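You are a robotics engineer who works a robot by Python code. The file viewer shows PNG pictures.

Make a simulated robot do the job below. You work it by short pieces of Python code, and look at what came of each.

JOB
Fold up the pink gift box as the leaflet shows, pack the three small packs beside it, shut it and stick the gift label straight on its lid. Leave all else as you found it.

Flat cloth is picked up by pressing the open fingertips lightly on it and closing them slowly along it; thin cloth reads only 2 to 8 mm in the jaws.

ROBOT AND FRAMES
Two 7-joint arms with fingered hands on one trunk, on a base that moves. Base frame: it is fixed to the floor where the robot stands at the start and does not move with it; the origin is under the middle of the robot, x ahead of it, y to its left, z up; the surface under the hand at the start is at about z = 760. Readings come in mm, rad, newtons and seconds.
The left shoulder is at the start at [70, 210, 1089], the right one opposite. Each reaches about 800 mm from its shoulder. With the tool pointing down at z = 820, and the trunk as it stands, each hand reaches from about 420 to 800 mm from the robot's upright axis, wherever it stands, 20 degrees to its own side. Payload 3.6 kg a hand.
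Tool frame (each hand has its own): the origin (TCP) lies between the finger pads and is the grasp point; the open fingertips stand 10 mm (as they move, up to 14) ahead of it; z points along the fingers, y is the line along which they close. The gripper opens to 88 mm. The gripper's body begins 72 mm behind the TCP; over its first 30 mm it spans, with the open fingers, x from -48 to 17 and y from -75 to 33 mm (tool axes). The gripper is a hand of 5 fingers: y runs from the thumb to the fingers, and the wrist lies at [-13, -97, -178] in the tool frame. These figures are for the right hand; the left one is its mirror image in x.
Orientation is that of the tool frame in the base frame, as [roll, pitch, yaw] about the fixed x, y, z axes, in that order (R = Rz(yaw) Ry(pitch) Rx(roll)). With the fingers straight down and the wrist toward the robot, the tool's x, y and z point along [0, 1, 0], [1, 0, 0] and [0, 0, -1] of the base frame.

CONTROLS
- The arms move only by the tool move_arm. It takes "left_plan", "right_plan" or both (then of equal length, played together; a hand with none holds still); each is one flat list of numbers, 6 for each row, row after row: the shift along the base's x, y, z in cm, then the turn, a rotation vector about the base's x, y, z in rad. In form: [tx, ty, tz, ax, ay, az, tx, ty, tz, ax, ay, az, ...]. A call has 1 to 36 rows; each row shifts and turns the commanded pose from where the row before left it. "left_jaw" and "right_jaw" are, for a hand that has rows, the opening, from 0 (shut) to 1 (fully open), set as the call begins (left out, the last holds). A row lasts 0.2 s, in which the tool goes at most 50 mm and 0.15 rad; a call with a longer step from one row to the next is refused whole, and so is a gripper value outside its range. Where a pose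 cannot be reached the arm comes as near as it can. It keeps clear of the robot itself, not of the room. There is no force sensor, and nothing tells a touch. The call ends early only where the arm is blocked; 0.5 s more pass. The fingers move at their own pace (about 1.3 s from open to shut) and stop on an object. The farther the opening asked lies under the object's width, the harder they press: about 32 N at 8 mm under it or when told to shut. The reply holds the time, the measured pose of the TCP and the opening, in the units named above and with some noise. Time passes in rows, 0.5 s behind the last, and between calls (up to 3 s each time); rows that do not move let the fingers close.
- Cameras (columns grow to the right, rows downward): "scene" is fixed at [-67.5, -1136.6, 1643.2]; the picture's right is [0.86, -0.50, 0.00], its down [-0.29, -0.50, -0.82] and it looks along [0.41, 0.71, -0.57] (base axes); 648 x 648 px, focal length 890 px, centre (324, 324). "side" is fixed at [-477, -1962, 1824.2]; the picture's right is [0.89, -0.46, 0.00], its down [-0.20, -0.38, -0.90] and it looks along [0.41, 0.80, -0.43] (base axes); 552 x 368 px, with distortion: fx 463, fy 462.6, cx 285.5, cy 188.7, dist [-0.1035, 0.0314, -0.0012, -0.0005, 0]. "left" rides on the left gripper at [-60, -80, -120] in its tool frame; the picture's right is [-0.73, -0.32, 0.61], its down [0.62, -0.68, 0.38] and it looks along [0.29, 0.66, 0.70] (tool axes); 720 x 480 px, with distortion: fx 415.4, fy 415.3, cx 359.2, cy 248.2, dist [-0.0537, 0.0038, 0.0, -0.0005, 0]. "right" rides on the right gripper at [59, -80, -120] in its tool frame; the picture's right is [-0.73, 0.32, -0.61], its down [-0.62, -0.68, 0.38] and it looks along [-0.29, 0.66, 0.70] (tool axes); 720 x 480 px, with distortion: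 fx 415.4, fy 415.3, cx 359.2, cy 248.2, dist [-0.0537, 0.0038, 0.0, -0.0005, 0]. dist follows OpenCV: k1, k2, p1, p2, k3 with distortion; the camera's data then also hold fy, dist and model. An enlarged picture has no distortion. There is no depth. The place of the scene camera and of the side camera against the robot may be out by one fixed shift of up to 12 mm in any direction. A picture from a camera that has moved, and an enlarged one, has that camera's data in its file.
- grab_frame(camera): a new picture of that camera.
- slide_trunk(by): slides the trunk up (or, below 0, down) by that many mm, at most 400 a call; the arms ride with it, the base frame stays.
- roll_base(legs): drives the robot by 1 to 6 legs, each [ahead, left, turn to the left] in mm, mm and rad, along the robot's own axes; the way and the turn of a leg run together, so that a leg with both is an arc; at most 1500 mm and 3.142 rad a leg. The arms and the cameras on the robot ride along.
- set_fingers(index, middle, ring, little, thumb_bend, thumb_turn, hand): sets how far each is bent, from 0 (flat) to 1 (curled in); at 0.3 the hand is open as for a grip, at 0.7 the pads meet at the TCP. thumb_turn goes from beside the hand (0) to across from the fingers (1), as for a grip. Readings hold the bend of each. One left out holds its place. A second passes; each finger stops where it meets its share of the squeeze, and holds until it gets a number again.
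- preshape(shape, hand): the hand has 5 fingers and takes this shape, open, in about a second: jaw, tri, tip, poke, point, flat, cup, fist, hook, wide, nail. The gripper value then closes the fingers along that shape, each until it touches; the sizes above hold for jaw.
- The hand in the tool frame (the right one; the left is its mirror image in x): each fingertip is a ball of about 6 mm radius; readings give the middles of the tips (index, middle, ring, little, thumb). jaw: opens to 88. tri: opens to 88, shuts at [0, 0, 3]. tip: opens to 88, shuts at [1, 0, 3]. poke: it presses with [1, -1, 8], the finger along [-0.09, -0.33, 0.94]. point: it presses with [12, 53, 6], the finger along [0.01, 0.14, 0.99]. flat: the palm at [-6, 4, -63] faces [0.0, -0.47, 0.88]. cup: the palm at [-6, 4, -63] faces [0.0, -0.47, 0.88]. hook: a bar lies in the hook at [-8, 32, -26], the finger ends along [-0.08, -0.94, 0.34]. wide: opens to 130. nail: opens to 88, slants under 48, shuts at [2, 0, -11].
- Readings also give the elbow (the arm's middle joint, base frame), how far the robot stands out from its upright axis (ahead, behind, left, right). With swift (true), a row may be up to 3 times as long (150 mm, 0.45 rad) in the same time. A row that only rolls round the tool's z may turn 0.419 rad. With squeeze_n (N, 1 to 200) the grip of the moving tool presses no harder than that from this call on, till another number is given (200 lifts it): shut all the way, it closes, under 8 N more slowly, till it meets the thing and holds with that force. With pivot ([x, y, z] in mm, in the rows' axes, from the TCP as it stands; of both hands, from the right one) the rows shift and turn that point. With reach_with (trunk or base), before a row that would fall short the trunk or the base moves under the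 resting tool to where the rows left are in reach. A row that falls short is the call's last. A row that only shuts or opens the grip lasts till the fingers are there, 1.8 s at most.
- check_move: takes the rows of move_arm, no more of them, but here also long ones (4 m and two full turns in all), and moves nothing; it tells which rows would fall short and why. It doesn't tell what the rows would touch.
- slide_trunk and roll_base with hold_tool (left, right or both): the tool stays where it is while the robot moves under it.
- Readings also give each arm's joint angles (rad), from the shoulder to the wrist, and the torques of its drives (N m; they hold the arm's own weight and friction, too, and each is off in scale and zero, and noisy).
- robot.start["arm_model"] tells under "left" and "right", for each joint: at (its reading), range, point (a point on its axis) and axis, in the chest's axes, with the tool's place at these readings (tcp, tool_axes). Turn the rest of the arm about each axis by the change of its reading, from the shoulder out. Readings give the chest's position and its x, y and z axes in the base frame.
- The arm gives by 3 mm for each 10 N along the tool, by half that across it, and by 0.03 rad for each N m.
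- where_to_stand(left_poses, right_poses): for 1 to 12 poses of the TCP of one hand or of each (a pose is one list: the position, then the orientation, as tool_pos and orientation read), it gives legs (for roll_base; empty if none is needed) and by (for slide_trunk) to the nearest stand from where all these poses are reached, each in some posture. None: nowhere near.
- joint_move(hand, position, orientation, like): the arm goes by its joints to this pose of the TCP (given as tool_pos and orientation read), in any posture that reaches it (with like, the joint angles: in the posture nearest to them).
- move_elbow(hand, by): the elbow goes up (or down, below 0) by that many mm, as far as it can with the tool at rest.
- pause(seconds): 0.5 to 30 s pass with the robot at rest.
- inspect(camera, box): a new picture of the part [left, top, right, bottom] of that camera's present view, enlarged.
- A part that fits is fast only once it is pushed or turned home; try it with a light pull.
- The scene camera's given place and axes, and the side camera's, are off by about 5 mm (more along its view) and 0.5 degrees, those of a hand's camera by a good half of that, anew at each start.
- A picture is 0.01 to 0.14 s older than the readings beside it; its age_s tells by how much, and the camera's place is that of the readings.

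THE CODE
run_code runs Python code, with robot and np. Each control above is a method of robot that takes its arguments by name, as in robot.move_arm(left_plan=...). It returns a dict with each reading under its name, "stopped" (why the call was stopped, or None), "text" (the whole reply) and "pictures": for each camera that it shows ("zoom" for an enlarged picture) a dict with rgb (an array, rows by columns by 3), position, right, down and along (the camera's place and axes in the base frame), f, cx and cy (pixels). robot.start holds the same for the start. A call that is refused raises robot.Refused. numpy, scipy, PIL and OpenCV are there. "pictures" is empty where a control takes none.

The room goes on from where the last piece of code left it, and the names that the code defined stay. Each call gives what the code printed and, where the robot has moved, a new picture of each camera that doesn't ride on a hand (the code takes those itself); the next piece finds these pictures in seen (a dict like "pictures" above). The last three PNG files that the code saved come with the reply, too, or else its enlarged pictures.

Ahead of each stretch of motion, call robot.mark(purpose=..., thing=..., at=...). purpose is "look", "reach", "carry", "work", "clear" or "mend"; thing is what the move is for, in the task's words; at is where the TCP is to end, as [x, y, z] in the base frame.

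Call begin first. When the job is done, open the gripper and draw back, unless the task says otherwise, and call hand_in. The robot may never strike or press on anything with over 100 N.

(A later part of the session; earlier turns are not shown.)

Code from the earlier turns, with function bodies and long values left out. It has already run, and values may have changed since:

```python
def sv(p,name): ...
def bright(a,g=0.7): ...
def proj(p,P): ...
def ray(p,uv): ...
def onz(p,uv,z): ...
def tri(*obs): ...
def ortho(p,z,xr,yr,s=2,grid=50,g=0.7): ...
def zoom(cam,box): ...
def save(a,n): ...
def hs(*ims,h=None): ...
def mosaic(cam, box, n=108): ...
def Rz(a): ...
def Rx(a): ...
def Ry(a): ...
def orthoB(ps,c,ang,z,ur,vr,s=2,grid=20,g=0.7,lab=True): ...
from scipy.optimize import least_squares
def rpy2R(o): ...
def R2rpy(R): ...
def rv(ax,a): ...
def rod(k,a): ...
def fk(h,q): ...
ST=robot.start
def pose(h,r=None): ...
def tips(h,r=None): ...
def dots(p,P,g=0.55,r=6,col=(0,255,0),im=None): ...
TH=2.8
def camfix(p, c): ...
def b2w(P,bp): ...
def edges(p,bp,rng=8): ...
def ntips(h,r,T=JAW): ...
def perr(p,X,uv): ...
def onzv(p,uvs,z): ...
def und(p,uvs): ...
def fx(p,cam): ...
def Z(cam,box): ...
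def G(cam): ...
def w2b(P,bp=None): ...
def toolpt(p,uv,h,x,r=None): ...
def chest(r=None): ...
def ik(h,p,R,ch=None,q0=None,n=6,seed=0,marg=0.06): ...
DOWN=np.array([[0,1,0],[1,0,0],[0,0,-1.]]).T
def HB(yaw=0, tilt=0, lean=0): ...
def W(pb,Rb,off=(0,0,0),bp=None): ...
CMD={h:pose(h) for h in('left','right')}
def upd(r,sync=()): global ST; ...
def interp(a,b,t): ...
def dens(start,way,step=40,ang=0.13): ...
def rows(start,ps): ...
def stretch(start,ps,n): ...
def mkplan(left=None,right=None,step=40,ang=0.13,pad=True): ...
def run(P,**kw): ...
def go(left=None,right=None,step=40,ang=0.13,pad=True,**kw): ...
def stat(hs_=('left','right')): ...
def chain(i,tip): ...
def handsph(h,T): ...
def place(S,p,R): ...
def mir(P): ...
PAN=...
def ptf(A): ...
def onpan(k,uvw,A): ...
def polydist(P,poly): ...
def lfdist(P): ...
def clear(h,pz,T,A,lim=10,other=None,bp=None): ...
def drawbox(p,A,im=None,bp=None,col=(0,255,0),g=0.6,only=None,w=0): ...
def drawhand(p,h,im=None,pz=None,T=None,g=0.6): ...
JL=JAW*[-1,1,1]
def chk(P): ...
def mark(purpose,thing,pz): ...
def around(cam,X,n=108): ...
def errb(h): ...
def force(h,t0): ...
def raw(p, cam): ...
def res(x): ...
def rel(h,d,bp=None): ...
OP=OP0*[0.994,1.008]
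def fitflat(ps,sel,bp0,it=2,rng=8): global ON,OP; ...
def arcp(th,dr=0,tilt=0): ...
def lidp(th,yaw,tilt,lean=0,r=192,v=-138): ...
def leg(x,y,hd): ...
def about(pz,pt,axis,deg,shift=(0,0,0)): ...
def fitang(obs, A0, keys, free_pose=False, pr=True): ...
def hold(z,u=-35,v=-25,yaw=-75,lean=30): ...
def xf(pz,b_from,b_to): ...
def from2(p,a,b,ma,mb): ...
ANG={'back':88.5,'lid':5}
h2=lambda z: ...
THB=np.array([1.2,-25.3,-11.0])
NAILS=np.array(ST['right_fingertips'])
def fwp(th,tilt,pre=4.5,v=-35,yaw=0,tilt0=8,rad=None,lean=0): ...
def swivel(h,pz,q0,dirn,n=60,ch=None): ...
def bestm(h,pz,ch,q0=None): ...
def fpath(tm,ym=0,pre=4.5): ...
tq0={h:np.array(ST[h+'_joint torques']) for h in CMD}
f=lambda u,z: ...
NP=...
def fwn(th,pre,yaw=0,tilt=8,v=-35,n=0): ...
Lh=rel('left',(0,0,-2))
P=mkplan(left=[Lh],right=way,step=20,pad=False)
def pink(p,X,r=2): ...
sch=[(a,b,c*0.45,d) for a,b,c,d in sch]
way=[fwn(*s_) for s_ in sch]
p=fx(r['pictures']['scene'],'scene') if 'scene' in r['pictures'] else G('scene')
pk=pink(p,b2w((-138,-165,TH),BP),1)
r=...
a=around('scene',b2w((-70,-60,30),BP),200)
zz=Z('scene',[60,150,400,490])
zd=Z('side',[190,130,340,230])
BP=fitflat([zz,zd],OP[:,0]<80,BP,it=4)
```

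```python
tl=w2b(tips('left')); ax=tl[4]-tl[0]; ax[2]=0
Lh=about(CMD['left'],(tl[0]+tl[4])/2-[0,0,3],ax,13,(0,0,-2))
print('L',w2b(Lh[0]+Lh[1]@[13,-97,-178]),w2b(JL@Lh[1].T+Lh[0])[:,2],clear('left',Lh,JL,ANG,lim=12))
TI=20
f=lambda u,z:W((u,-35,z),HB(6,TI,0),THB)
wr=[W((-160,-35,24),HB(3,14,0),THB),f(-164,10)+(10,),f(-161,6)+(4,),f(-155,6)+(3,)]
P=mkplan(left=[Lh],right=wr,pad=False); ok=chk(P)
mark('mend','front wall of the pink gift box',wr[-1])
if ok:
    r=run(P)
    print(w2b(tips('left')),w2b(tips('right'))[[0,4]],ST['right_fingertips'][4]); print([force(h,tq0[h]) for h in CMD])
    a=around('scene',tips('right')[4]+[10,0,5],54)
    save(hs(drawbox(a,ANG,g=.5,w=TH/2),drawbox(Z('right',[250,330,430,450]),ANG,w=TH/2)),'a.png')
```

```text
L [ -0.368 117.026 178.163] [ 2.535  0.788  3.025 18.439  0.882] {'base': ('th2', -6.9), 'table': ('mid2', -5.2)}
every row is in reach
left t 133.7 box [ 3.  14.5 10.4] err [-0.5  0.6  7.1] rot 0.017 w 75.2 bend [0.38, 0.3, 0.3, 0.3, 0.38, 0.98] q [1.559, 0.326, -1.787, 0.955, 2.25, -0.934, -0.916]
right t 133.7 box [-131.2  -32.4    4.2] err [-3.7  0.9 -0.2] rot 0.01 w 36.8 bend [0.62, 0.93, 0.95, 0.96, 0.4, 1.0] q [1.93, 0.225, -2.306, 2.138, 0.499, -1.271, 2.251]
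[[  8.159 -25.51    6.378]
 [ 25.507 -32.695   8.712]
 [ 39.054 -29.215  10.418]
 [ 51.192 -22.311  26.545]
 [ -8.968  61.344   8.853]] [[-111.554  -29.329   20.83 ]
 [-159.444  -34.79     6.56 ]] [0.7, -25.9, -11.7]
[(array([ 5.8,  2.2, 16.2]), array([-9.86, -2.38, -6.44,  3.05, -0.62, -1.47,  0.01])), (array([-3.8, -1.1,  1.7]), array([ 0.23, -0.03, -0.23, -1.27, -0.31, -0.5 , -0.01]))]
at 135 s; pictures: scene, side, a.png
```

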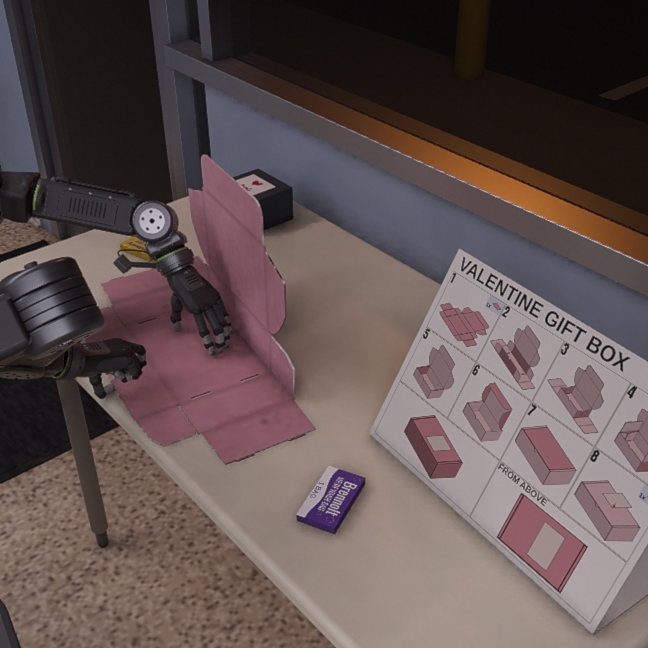

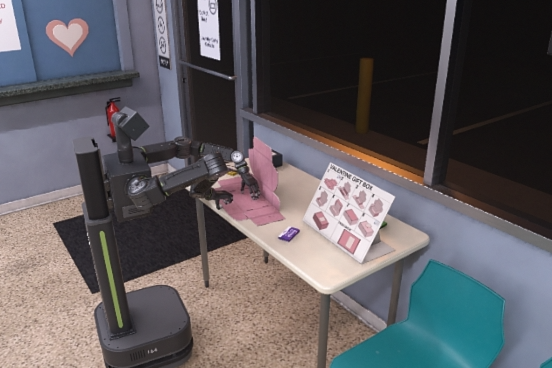

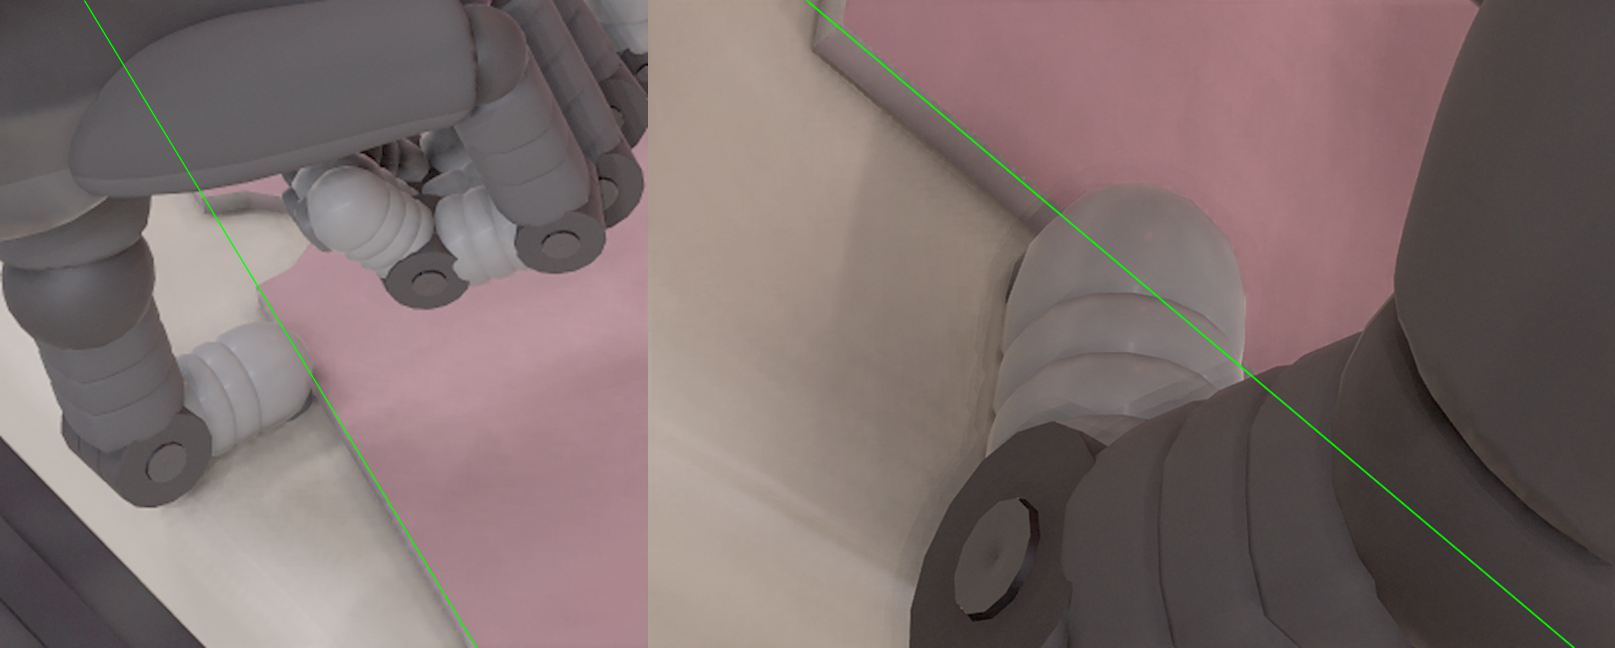

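```python
r=go(left=[rel('left',(0,0,-1.5))],right=[rel('right',(5.5,0,-0.5))],step=3)
F=force('right',tq0['right'])[0]; print(w2b(tips('right'))[4],ST['right_fingertips'][4],F,force('left',tq0['left'])[0])
if F[0]>-6.5:
    r=go(right=[rel('right',(2,0,0))],step=3); F=force('right',tq0['right'])[0]; print(w2b(tips('right'))[4],ST['right_fingertips'][4],F)
a0=Z('right',[250,330,430,450])
C0=CMD['right']
def farc(th,extra=0,C=None):
    t=np.radians(th); return (C0[0]+Rz(BP[2])@np.array([(73-(73-extra)*np.cos(t)),0,(73-extra)*np.sin(t)]),C0[1])
r=go(right=[farc(2,0.7),farc(5,1.2),farc(10,1.5),farc(16,1.5)],step=20)
print(w2b(tips('right'))[4],ST['right_fingertips'][4],force('right',tq0['right'])[0])
a=around('scene',tips('right')[4]+[10,-20,-10],80)
save(hs(drawbox(a,{**ANG,'front':15},g=.5,w=TH/2),bright(a0['rgb']),bright(Z('right',[250,330,430,450])['rgb']),h=520),'a.png')
```

```text
left t 137.9 box [ 4.4 13.4 11.4] err [ 0.9 -0.5  9.6] rot 0.021 w 77.9 bend [0.3, 0.3, 0.3, 0.3, 0.38, 0.97] q [1.555, 0.325, -1.784, 0.949, 2.25, -0.932, -0.922]
right t 137.9 box [-128.1  -33.3    5. ] err [-6.1  0.   1.1] rot 0.011 w 37.0 bend [0.62, 0.93, 0.95, 0.96, 0.41, 1.0] q [1.929, 0.229, -2.306, 2.124, 0.499, -1.255, 2.241]
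[-156.463  -34.64     6.507] [1.8, -26.2, -10.9] [-9.3 -2.7 -1.1] [ 6.5  0.4 18.8]
right t 140.1 box [-122.3  -33.5   23.5] err [-4.6 -0.2 -0.1] rot 0.011 w 36.9 bend [0.62, 0.93, 0.95, 0.96, 0.41, 1.0] q [1.967, 0.25, -2.281, 2.131, 0.541, -1.237, 2.203]
[-149.711  -33.953   25.058] [2.6, -25.2, -10.6] [-11.3  -2.5  -3.6]
at 141 s; pictures: scene, side
```

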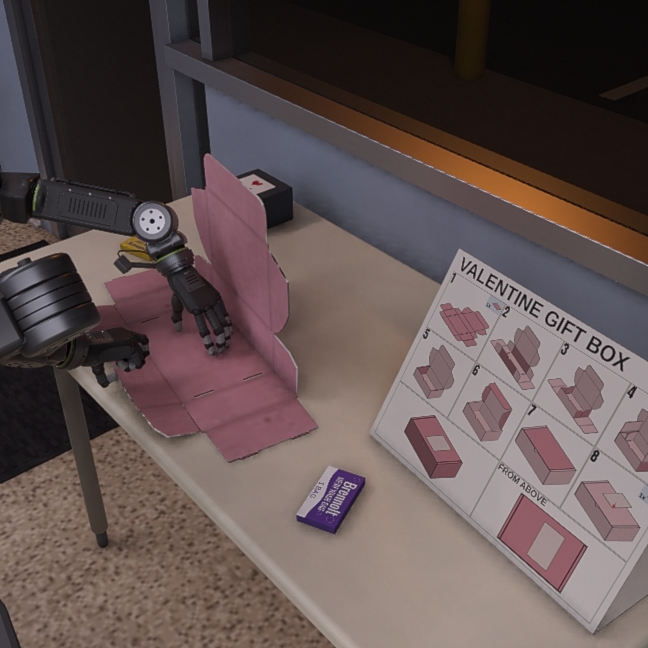

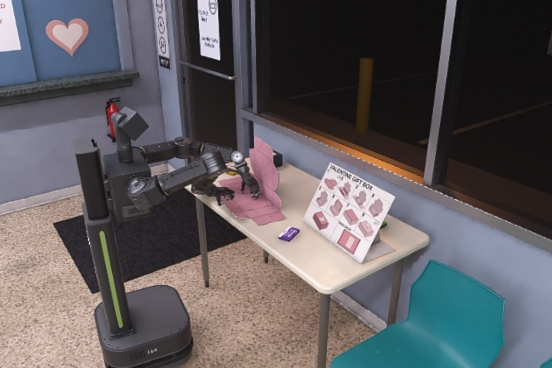

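```python
way=[farc(t,1.5) for t in (25,35,46,58,70,82,93,102,110,116)]
cl=[clear('right',w,NAILS,{},lim=12,other=('left',pose('left'),ST['left_fingertips'])).get('hand') for w in way]; print(cl)
P=mkplan(right=way,step=20); ok=chk(P)
if ok and all(c is None or c[1]>-6 for c in cl):
    mark('work','front wall of the pink gift box',way[-1]); r=run(P)
    print(w2b(tips('right'))[4],force('right',tq0['right'])[0])
    zz=Z('scene',[60,200,360,500]); BP=fitflat([zz],(abs(OP[:,0])<80),BP,it=3)
    save(hs(drawbox(zz,{**ANG,'front':117},g=.5),drawbox(G('right'),{**ANG,'front':117})),'f1.png')
```

```text
[None, None, None, None, None, None, ('idx1', 11.8), ('idx2', 5.6), ('idx2', 0.7), ('idx2', -2.0)]
every row is in reach
right t 146.1 box [-18.5 -32.4  69. ] err [-0.9  0.9  0.9] rot 0.006 w 36.5 bend [0.62, 0.93, 0.95, 0.96, 0.41, 1.0] q [1.976, 0.284, -2.204, 1.782, 0.695, -0.976, 1.888]
[-46.661 -33.988  71.886] [-1.3 -2.6 -1.7]
fit n 40 med 0.12 shift [5.  0.2] dyaw 0.41
at 147 s; pictures: scene, side, f1.png
```

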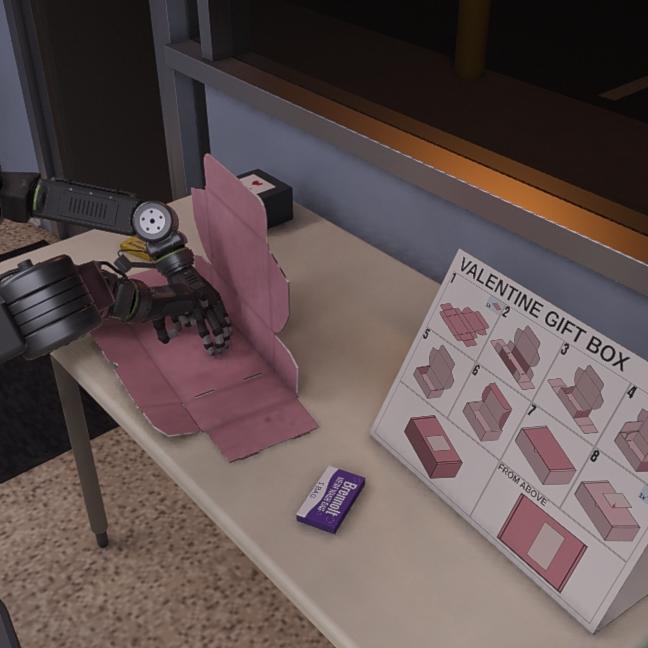

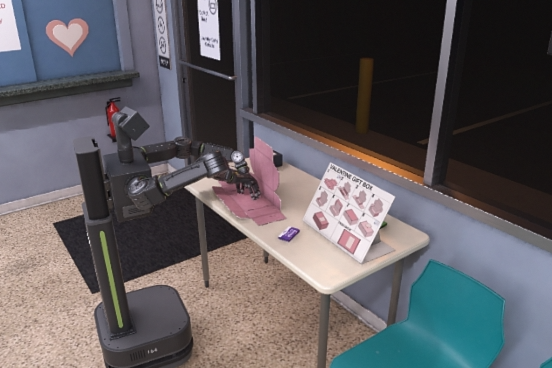

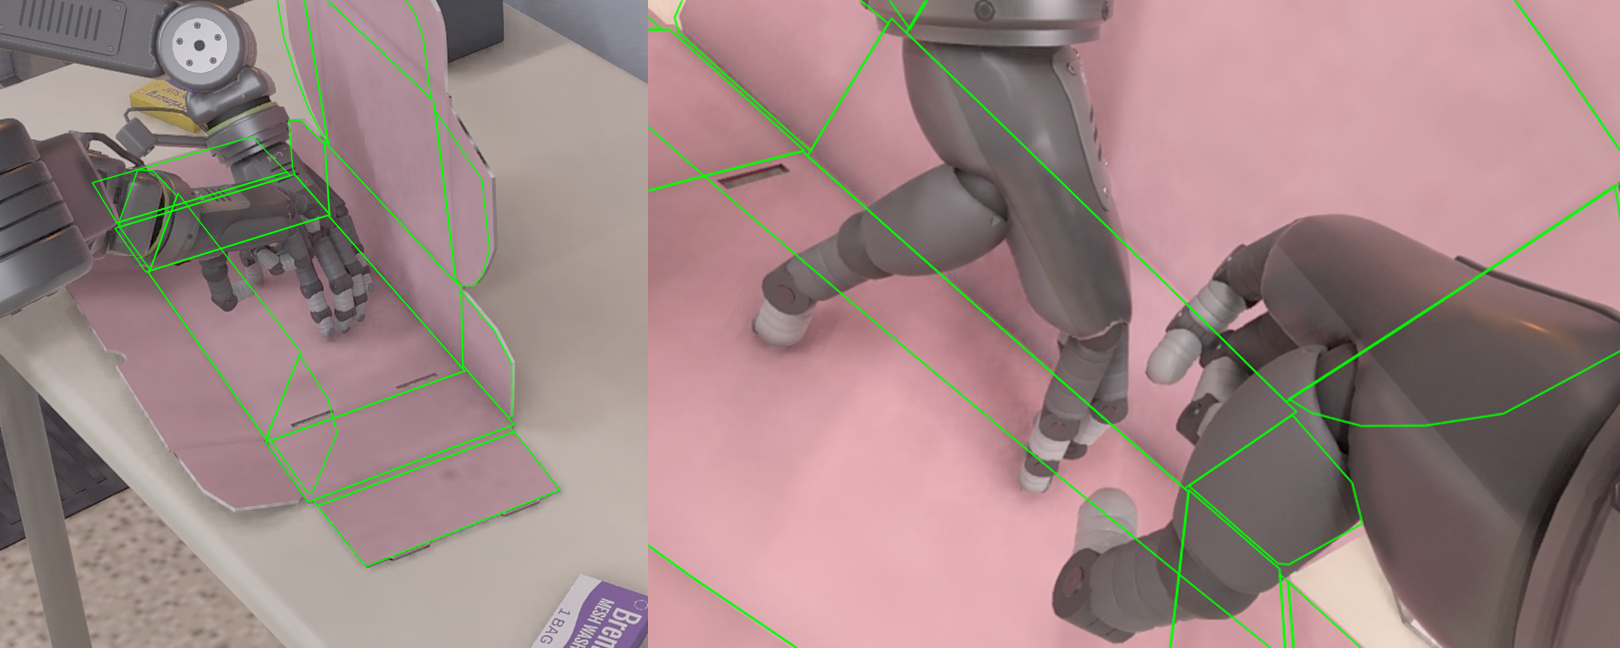

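```python
def fwb(th,r=63,tilt=16,yaw=6,v=-55,n=-7.8):
    t=np.radians(th); return W((-79-r*np.cos(t)+n*np.sin(t),v,1.4+r*np.sin(t)+n*np.cos(t)),HB(yaw,tilt,0),THB)
f=lambda u,z,ti=16:W((u,-55,z),HB(6,ti,0),THB)
w1=[W((-125,-48,62),HB(6,18,0),THB),f(-166,36),f(-167,12),f(-143,10)]
w2=[fwb(t,r_) for t,r_ in [(20,65),(30,64),(44,63),(58,62),(72,61),(86,60),(99,60),(110,60),(119,60)]]
print([clear('right',w,NAILS,{**ANG,'front':17},lim=3) for w in dens(CMD['right'],w1,20)])
print([clear('right',w,NAILS,{**ANG,'front':t},lim=4,other=('left',pose('left'),ST['left_fingertips'])) for w,t in zip(w2,(20,30,44,58,72,86,99,110,119))])
P=mkplan(right=w1+[w+(20,) for w in w2],step=40); ok=chk(P)
if ok:
    mark('mend','front wall of the pink gift box',w2[-1]); r=run(P)
    z1=Z('scene',[60,200,360,500])
    r=go(right=[fwb(106,61),fwb(92,62),fwb(78,66)],step=20)
    zz=Z('scene',[60,200,360,500]); BP=fitflat([zz],(abs(OP[:,0])<80),BP,it=3)
    ANG={'back':88,'lid':0,'front':89}
    save(hs(drawbox(z1,{**ANG,'front':119},g=.5),drawbox(zz,ANG,g=.5)),'f2.png')
```

```text
[{}, {}, {}, {}, {}, {}, {}, {}, {'front': ('idx2', 2.4)}, {}, {'front': ('th2', 2.6)}]
[{'front': ('th2', 0.1)}, {'front': ('th2', 0.1)}, {'front': ('th2', 0.2)}, {'front': ('th2', 0.2)}, {'front': ('th2', 0.2)}, {'front': ('th2', 0.3)}, {'front': ('th2', 0.4)}, {'front': ('th2', 0.4)}, {'front': ('th2', 0.4)}]
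every row is in reach
right t 153.2 box [-32.2 -52.2  55.6] err [-2.8  1.2  1.5] rot 0.004 w 36.5 bend [0.62, 0.93, 0.95, 0.96, 0.42, 1.0] q [1.941, 0.363, -2.176, 1.806, 0.731, -0.956, 1.799]
right t 155.2 box [-73.3 -54.1  60.8] err [-0.3 -0.8  0. ] rot 0.002 w 36.3 bend [0.62, 0.93, 0.95, 0.96, 0.41, 1.0] q [1.986, 0.398, -2.169, 1.983, 0.707, -1.063, 1.881]
fit n 43 med 0.29 shift [3.4 0.1] dyaw -0.81
at 156 s; pictures: scene, side, f2.png
```

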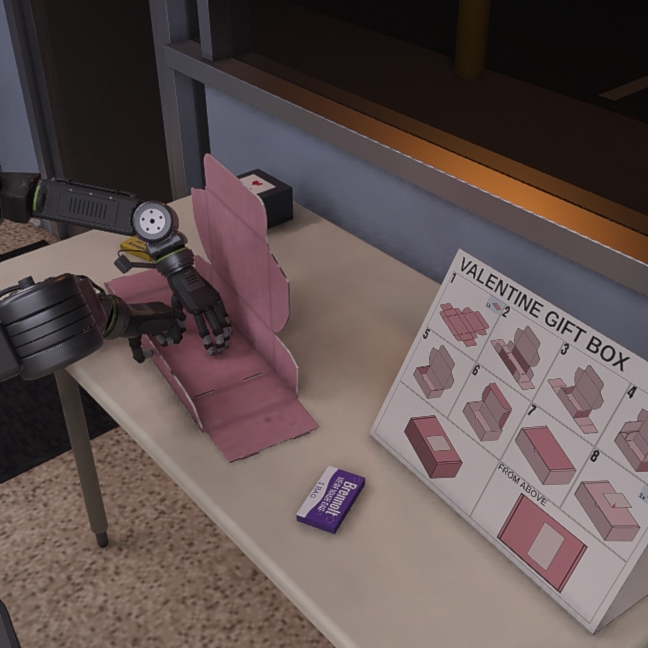

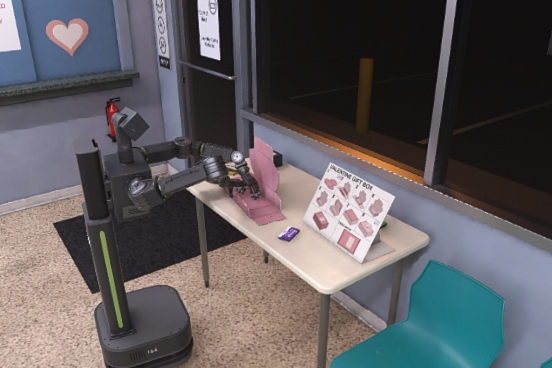

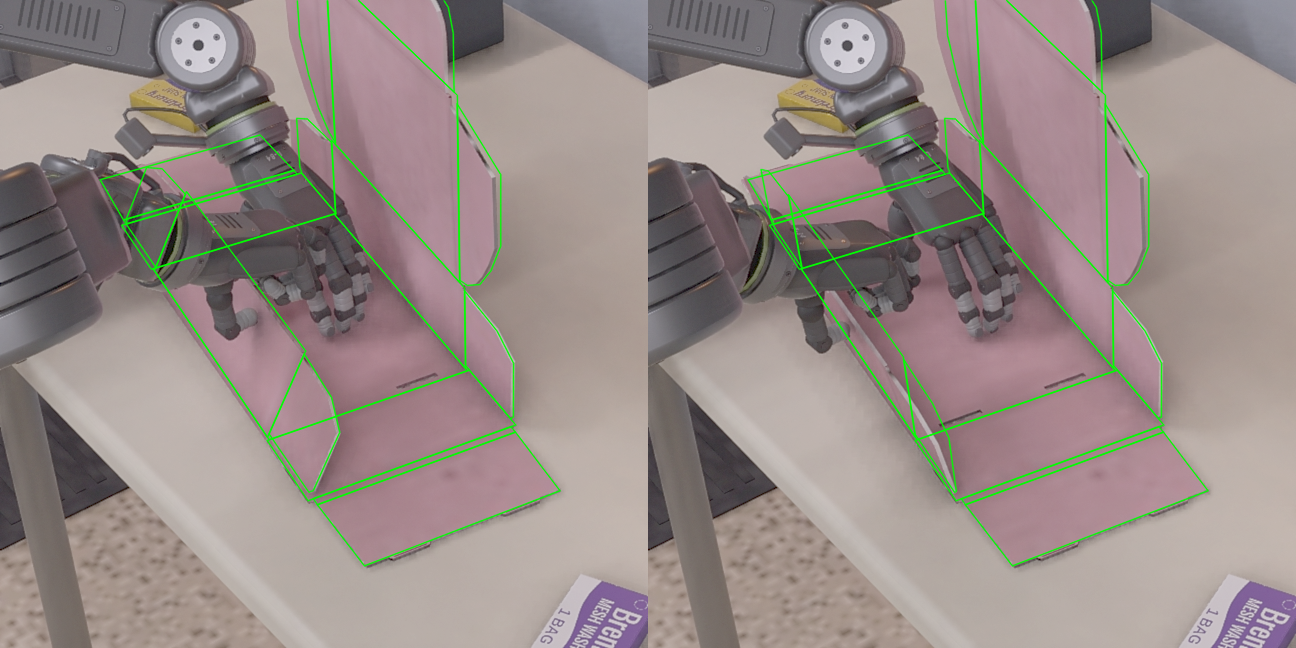

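```python
a=around('scene',b2w((-60,-110,30),BP),108); gr=G('right'); b=Z('right',[200,270,500,470])
a2=around('scene',b2w((20,-180,0),BP),130); zd=Z('side',[215,160,305,220])
save(hs(drawbox(a,{**ANG,'front':79},g=.5),drawbox(b,{**ANG,'front':79})),'g1.png'); save(hs(drawbox(a2,{**ANG,'front':79},w=TH/2),drawbox(gr,{**ANG,'front':79},w=TH/2)),'g2.png')
```

```text
at 160 s; pictures: g1.png, g2.png
```

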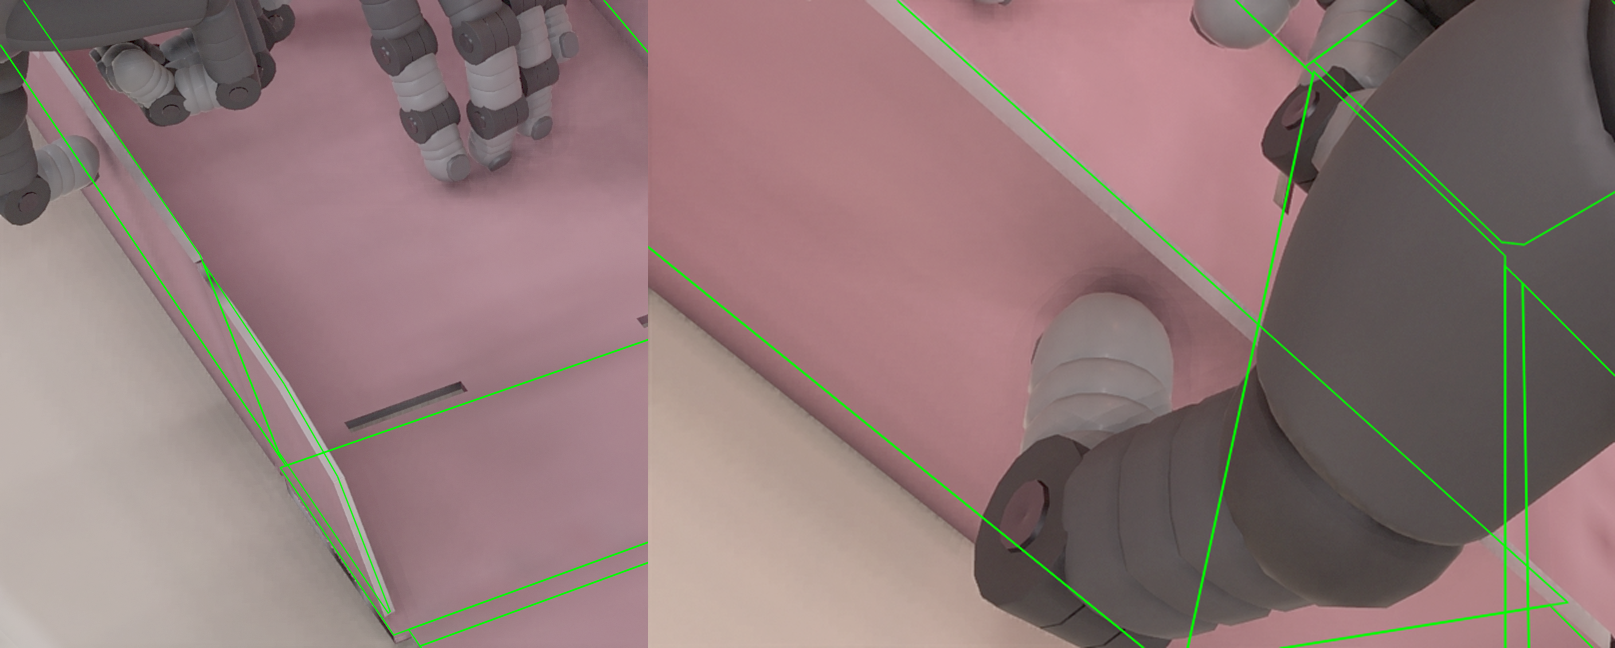

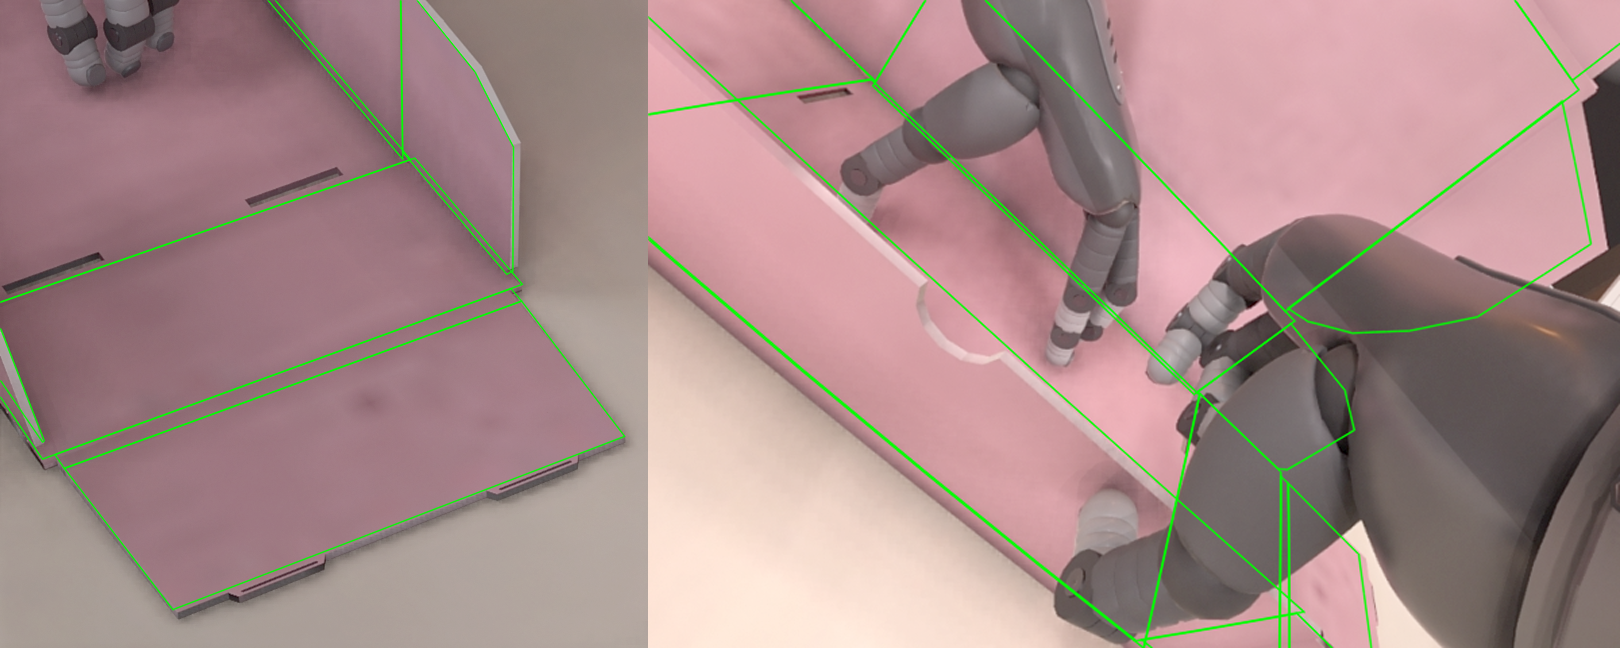

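```python
def fitpose(obs,A,keys=(),prior=0.01):
    global BP
    keys=list(keys)
    def f(x):
        A_=dict(A); A_.update(dict(zip(keys,x[3:]))); bp=BP+np.r_[x[:2],x[2]*.01,0]
        return np.concatenate([perr(p,b2w(onpan(k,uvw,A_),bp),px) for p,k,uvw,px in obs]+[(x[3:]-np.array([A.get(k,0) for k in keys]))*prior,x[:3]*.01])
    s_=least_squares(f,np.r_[0,0,0,[A.get(k,0) for k in keys]],loss='soft_l1'); x=s_.x
    print('dpose',(x[:2]@Rz(BP[2])[:2,:2]).round(1),np.degrees(x[2]*.01).round(2),{k:round(float(v),1) for k,v in zip(keys,x[3:])},f(x)[:2*len(obs)].round(1))
    BP=BP+np.r_[x[:2],x[2]*.01,0]; A_=dict(A); A_.update({k:float(v) for k,v in zip(keys,x[3:])}); return A_
h=TH/2; k_=480/648
_=fitpose([(a2,'inR',(-73.5,-273.5,h),(175,610)),(a2,'inR',(73.5,-273.5,h),(625,436)),(a2,'base',(58.5,-114.2,h),(337,168)),(a2,'base',(26,-114.2,h),(246,200)),(a2,'base',(-26,-114.2,h),(99,253)),
 (gr,'base',(26,114.2,h),((804-648)*k_,103*k_)),(gr,'base',(58.5,114.2,h),((852-648)*k_,93*k_))],ANG)
r=go(right=[fwb(66,65)],step=20)
a=around('scene',b2w((-60,-110,30),BP),108); gr=G('right')
save(hs(drawbox(a,{**ANG,'front':75},g=.5),drawbox(gr,{**ANG,'front':75})),'g1.png')
```

```text
dpose [-2.6  0. ] 0.63 {} [ 0.1  0.3 -0.2 -0.5  0.1 -0.7  0.1 -0.6 -0.7 -0.6  0.1  1.   0.1  1.4]
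right t 163.3 box [-84.7 -52.9  53.6] err [ 0.5  0.5 -0.5] rot 0.004 w 36.5 bend [0.62, 0.93, 0.95, 0.96, 0.41, 1.0] q [1.979, 0.391, -2.183, 2.021, 0.679, -1.089, 1.927]
at 164 s; pictures: scene, side, g1.png
```

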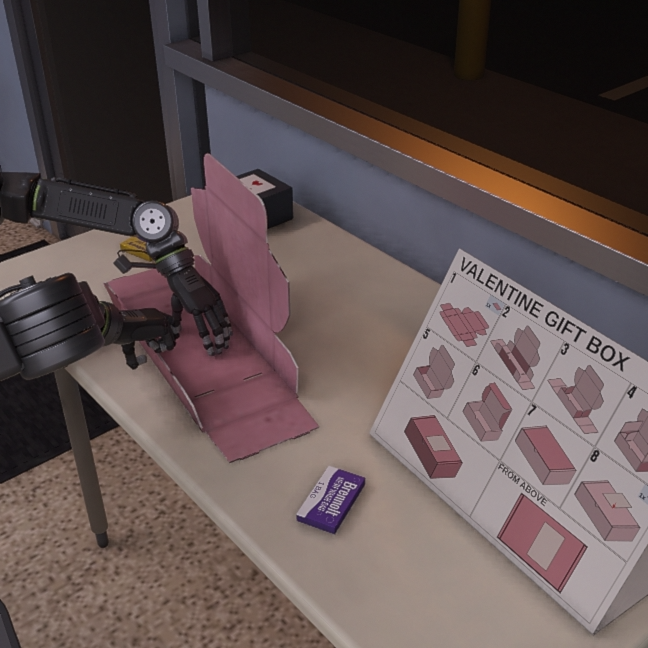

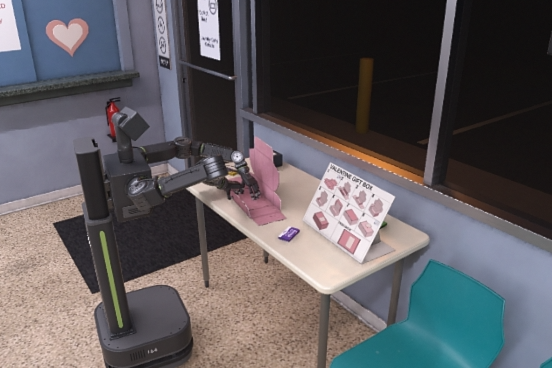

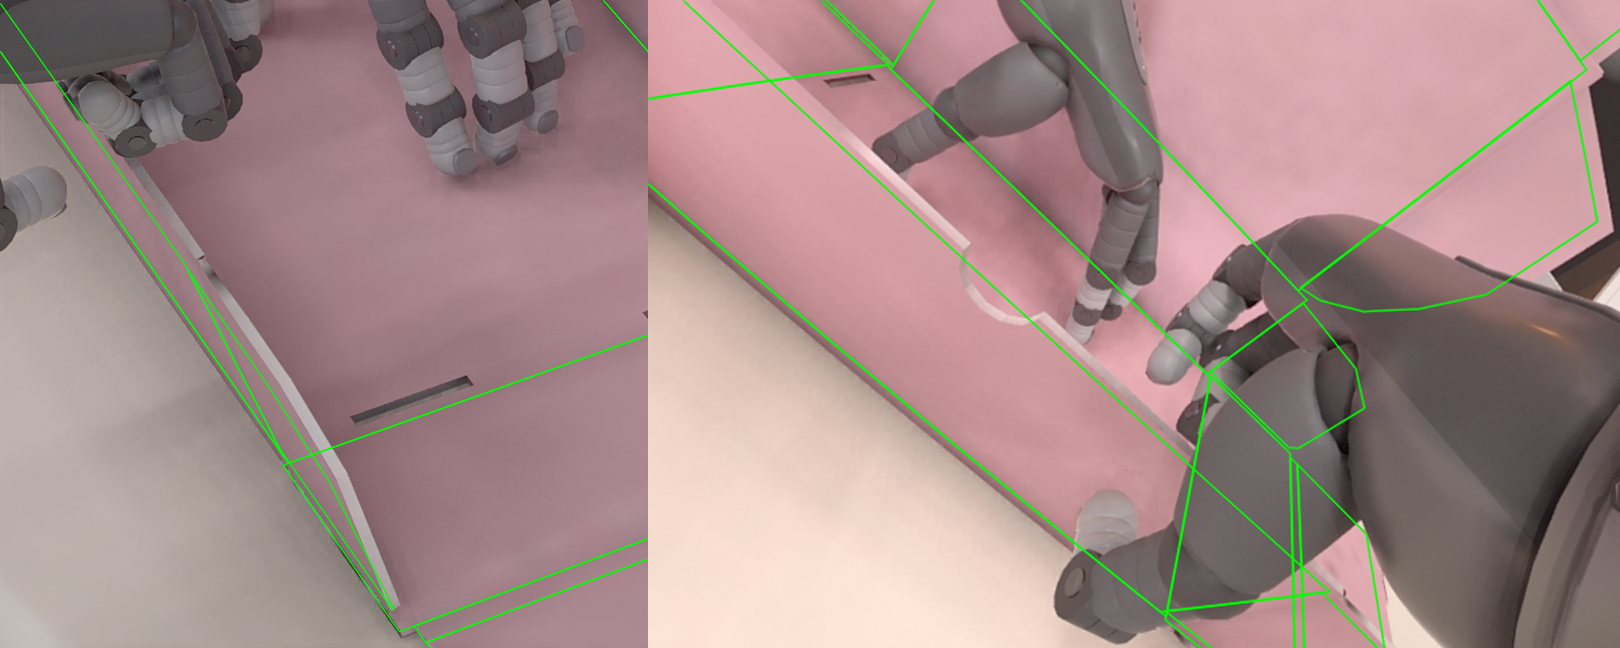

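```python
ths=[82,97,110,121,130.5]
w2=[fwb(t,60,tilt=16+(t-80)*0.12,v=-58) for t in ths]
print([clear('right',w,NAILS,{**ANG,'front':t},lim=4,other=('left',pose('left'),ST['left_fingertips'])) for w,t in zip(w2,ths)],clear('left',pose('left'),ST['left_fingertips'],{**ANG,'front':131},lim=15))
P=mkplan(right=w2,step=20); ok=chk(P)
if ok:
    mark('work','front wall of the pink gift box',w2[-1]); r=run(P)
    z1=around('scene',b2w((-60,-110,30),BP),108)
    r=go(right=[fwb(116,61,v=-58),fwb(98,62,v=-58),fwb(78,66,v=-60)],step=25)
    a=around('scene',b2w((-60,-110,30),BP),108); gr=G('right')
    save(hs(drawbox(z1,{**ANG,'front':130},g=.5),drawbox(a,{**ANG,'front':89},g=.5),drawbox(gr,{**ANG,'front':89}),h=560),'g1.png')
```

```text
[{'front': ('th2', 0.3)}, {'front': ('th2', 0.4)}, {'front': ('th2', 0.4)}, {'front': ('th2', 0.5)}, {'front': ('th2', 0.5)}] {'base': ('mid2', 1.7), 'front': ('th0', 9.2), 'table': ('mid2', 4.5)}
every row is in reach
right t 168.3 box [-20.4 -55.   51.9] err [-2.   1.3  0.5] rot 0.006 w 37.4 bend [0.62, 0.93, 0.95, 0.96, 0.4, 1.0] q [1.906, 0.365, -2.192, 1.81, 0.559, -0.99, 1.902]
right t 170.2 box [-72.3 -56.9  61. ] err [0.8 1.4 0.2] rot 0.004 w 36.6 bend [0.62, 0.93, 0.95, 0.96, 0.42, 1.0] q [1.997, 0.405, -2.182, 1.986, 0.709, -1.054, 1.883]
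at 171 s; pictures: scene, side, g1.png
```

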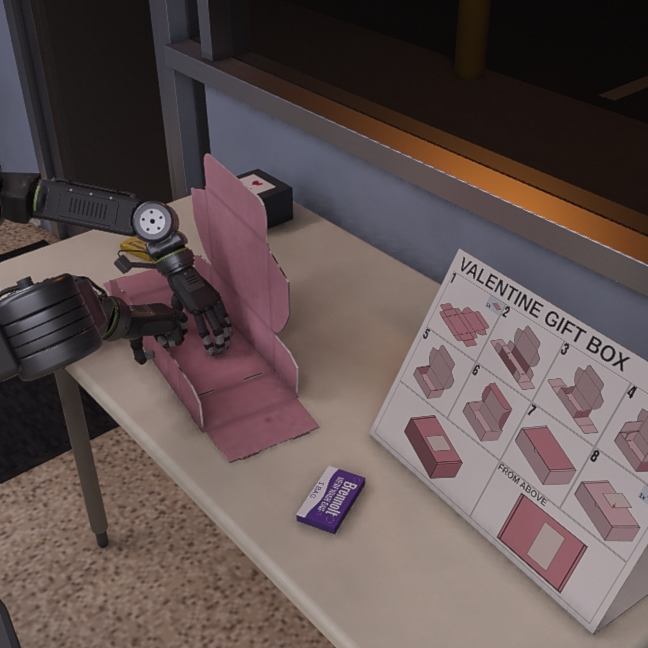

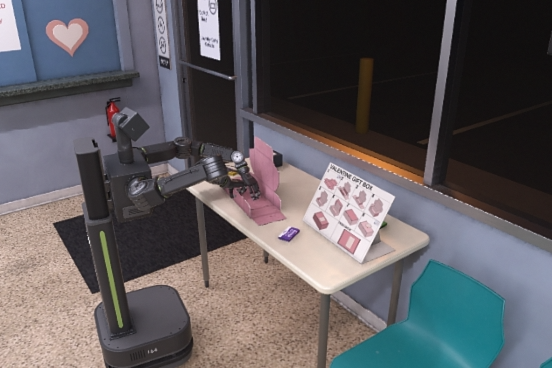

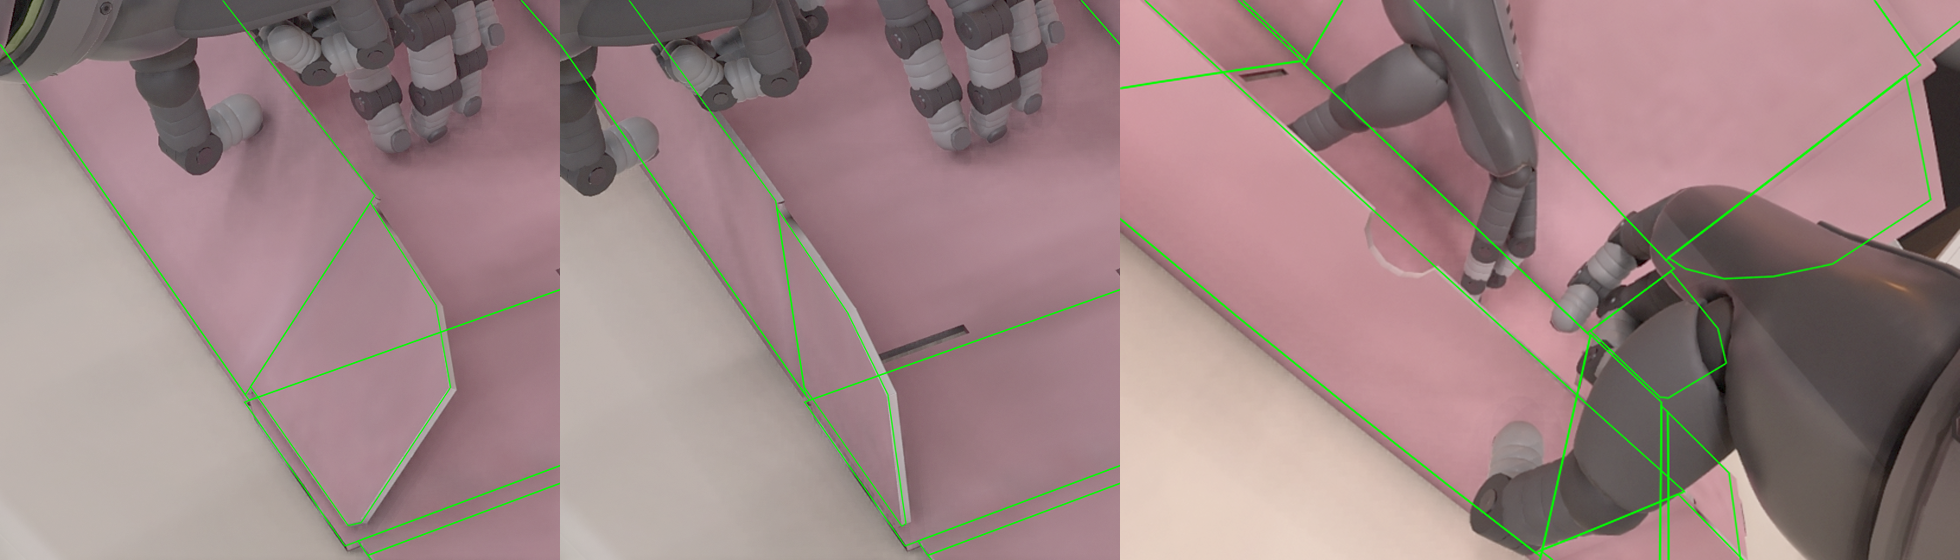

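```python
ANG={'back':88,'lid':0,'front':90}
wr=[rel('right',(-15,-10,35)),W((-185,-180,85),HB(10,12,0))]
P=mkplan(right=wr,step=45); ok=chk(P); print([clear('right',w,NAILS,ANG,lim=3) for w in P['right']])
mark('reach','front right ear of the pink gift box',W((-115,-180,85),DOWN))
r=run(P)
r=upd(robot.roll_base(legs=[[70,10,0]],hold_tool='left'),sync=('left','right'))
r=upd(robot.preshape(shape='poke',hand='right'))
print(ST['robot x, y, heading'],w2b([*ST['robot x, y, heading'][:2],0]),ST['chest position'],ST['right_fingertips'],ST['right_bend'],w2b(tips('left')),ST['left_bend']); stat()
a=around('scene',pose('right')[0]+[0,0,30],130)
save(hs(drawhand(a,'right'),drawhand(around('side',pose('right')[0]+[0,0,30],92),'right')),'g1.png')
```

```text
every row is in reach
[{}, {}, {}, {}, {}]
right t 175.3 box [-184.2 -181.7   84.5] err [ 0.8 -1.7 -0.5] rot 0.008 w 36.4 bend [0.62, 0.93, 0.95, 0.96, 0.41, 1.0] q [2.098, 1.04, -2.178, 2.496, 0.703, -1.098, 1.559]
[-212.5, -3.1, -0.012] [-556.201  -13.624 -759.945] [-209.9, -3.0, 1005.6] [[1.2, 5.6, 5.0], [-8.0, -1.3, -35.5], [-21.9, -6.3, -42.0], [-32.4, -6.7, -47.3], [8.9, 1.1, -31.5]] [0.66, 0.89, 0.92, 0.92, 1.0, 0.93] [[  5.781 -36.808  10.544]
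 [ 19.659 -34.46    8.506]
 [ 34.597 -32.72   10.768]
 [ 46.77  -25.925  26.915]
 [-13.827  60.319   7.513]] [0.3, 0.3, 0.3, 0.3, 0.37, 0.97]
left t 179.9 box [-1.  11.3 10.6] err [ 0.2 -0.7 -1.3] rot 0.003 w 80.7 bend [0.3, 0.3, 0.3, 0.3, 0.37, 0.97] q [1.66, 0.499, -1.902, 1.436, 2.131, -0.719, -0.648]
right t 179.9 box [-113.6 -171.1   84.6] err [-0.3  0.2  0.1] rot 0.003 w 0.0 bend [0.66, 0.89, 0.92, 0.92, 1.0, 0.93] q [2.094, 1.044, -2.173, 2.499, 0.707, -1.103, 1.557]
at 180 s; pictures: scene, side, g1.png
```

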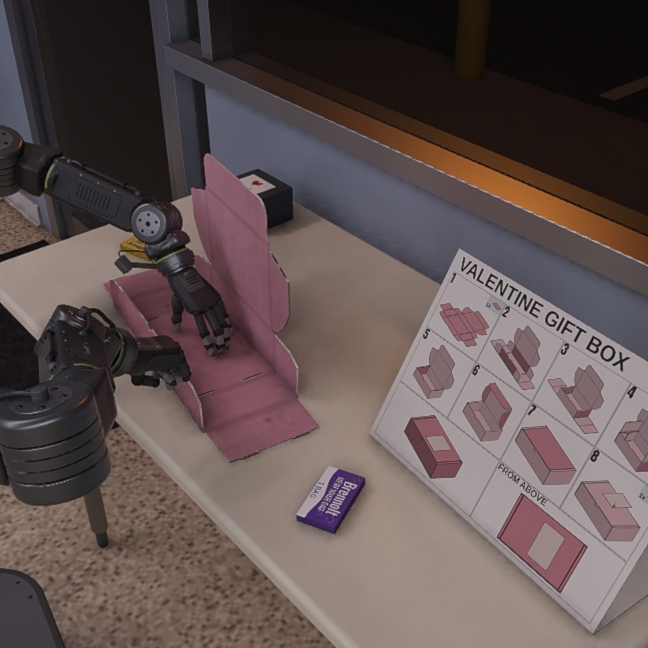

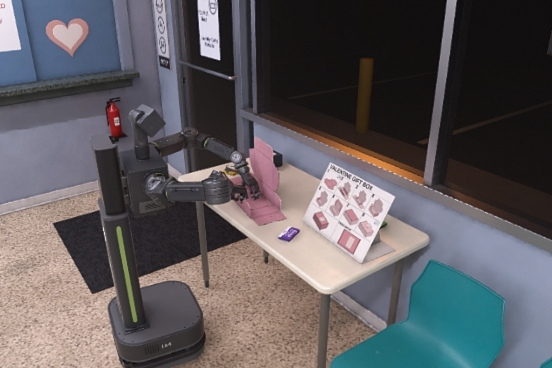

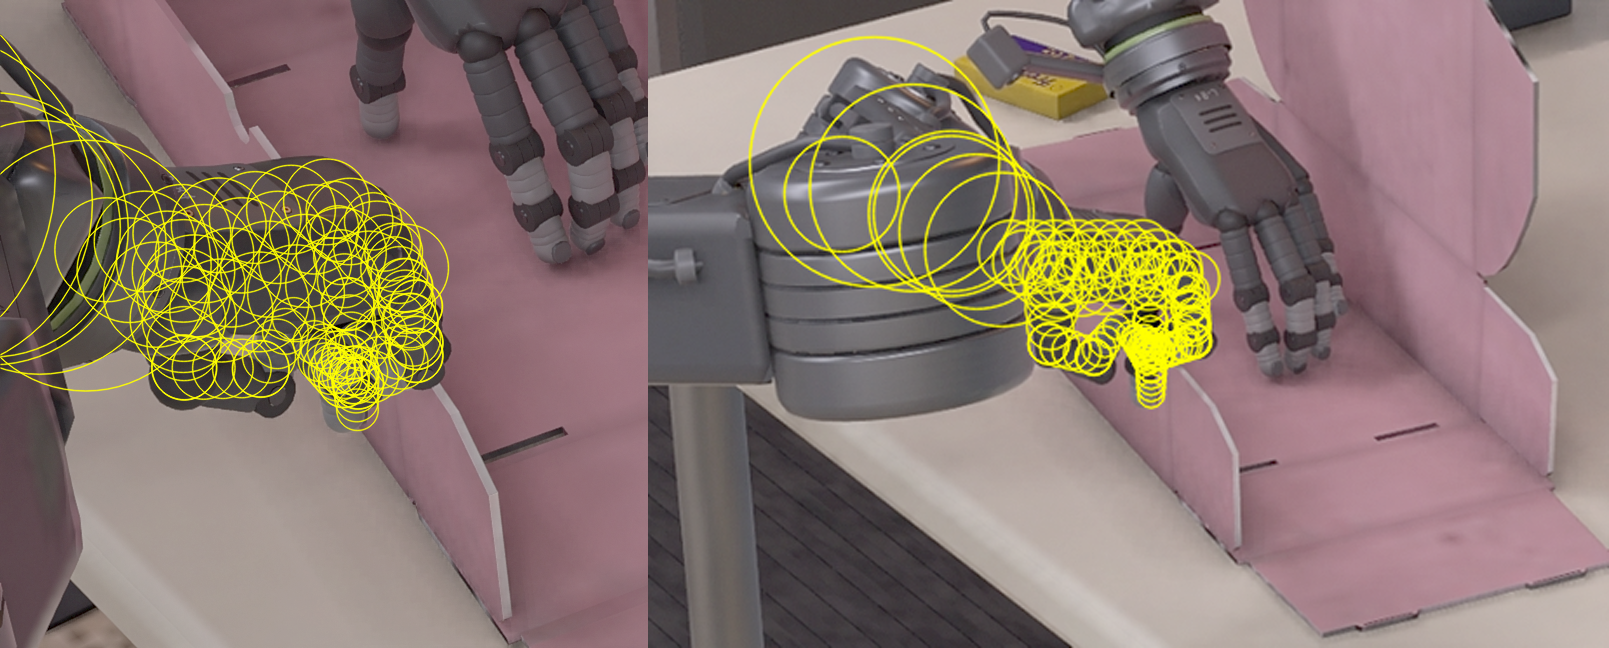

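```python
POKE=np.array([[1.0,0,2.5],[-7.5,-3.3,-40],[-21.5,-6.3,-46],[-32,-6.8,-51],[8.9,1.1,-31.5]]); PK=POKE[0]
def mx(T,h): return np.array(T,float)*([1,1,1] if h=='right' else [-1,1,1])
def contact(h,pz,T,k,A,bp=None):
    S,N=handsph(h,T); S=place(S,*pz); B=w2b(S[:,:3],bp); R,t=ptf(A)[k]; L=(B-t)@R-[0,0,TH/2]
    d=polydist(L,PAN[k][2])-S[:,3]-TH/2; i=int(d.argmin()); return d[i],N[i],L[i]
def push(h,T,tip,k,A,uv,Rb,side=-1,gap=0):
    # put the hand so that it just touches panel k (on its outer face if side=-1)
    R,t=ptf(A)[k]; n=R[:,2]*side; X=onpan(k,(*uv,0),A); lo,hi=0,60
    for _ in range(12):
        m=(lo+hi)/2
        if contact(h,W(X+n*m,Rb,tip),T,k,A)[0]<gap: lo=m
        else: hi=m
    return W(X+n*hi,Rb,tip)
def earpath(h,which,sch,A,T=POKE):
    sg=1 if h=='left' else -1; k='ear'+which+('L' if h=='left' else 'R'); su=-1 if which=='F' else 1; T=mx(T,h); out=[]
    for ph,r_,z,yaw,tilt,lean in sch:
        A_={**A,k:ph}; out.append((push(h,T,T[0],k,A_,(su*(77.6+z),sg*(119.5+r_)),HB(-sg*yaw,tilt,-sg*lean)),A_))
    return out,k
def report(h,path,k,T,other=None):
    for pz,A_ in path:
        c=contact(h,pz,T,k,A_); print(A_[k],c[1],c[2].round(),{a:b for a,b in clear(h,pz,T,A_,lim=7,other=other).items() if a!=k},w2b(pz[0]).round())
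SF=[(0,66,42,5,14,0),(15,66,42,8,14,0),(32,66,43,12,12,0),(50,65,46,16,10,0),(68,63,50,20,6,0),(86,60,54,22,3,0),(102,57,56,22,0,0),(116,55,57,22,-2,0),(128,54,57,22,-3,0)]
SB=[(0,67,44,0,8,14),(15,66,45,0,7,13),(32,64,48,2,5,10),(50,62,51,6,3,8),(68,59,54,12,1,5),(86,57,56,20,0,2),(102,55,57,28,-1,0),(116,54,57,35,-2,0),(128,54,57,40,-2,0)]
oth=('left',pose('left'),ST['left_fingertips'])
pf,k=earpath('right','F',SF,ANG); report('right',pf,k,POKE,oth)
pb,k=earpath('right','B',SB,{**ANG,'earFR':92}); report('right',pb,k,POKE,oth)
```

```text
0 idx1 [-143. -182.   -8.] {} [ -94. -187.   44.]
15 idx1 [-143. -184.   -8.] {} [ -77. -188.   44.]
32 idx1 [-143. -186.   -7.] {} [ -57. -185.   45.]
50 idx1 [-141. -187.   -8.] {} [ -39. -174.   48.]
68 idx1 [-139. -186.   -8.] {} [ -25. -156.   52.]
86 idx1 [-143. -185.   -8.] {} [ -20. -136.   56.]
102 idx2 [-142. -182.   -8.] {} [ -21. -118.   58.]
116 idx2 [-143. -180.   -8.] {} [ -25. -104.   59.]
128 idx2 [-142. -179.   -8.] {} [-31. -93.  59.]
0 th1 [ 145. -184.   -8.] {} [ 105. -188.   45.]
15 th1 [ 147. -188.   -5.] {} [  85. -191.   47.]
32 idx2 [ 126. -183.   -7.] {} [  53. -179.   51.]
50 idx2 [ 129. -182.   -7.] {} [  38. -166.   55.]
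68 idx1 [ 143. -172.   -8.] {} [  29. -150.   58.]
86 idx1 [ 150. -168.   -8.] {} [  25. -136.   60.]
102 idx1 [ 150. -169.   -7.] {} [  25. -123.   61.]
116 idx1 [ 150. -171.   -7.] {'flapR': ('palm', 4.8)} [  26. -112.   61.]
128 idx1 [ 150. -174.   -7.] {'lid': ('palm', 0.4), 'flapR': ('palm', 0.4)} [  29. -100.   61.]
at 180 s; pictures: none, as the robot has not moved
```

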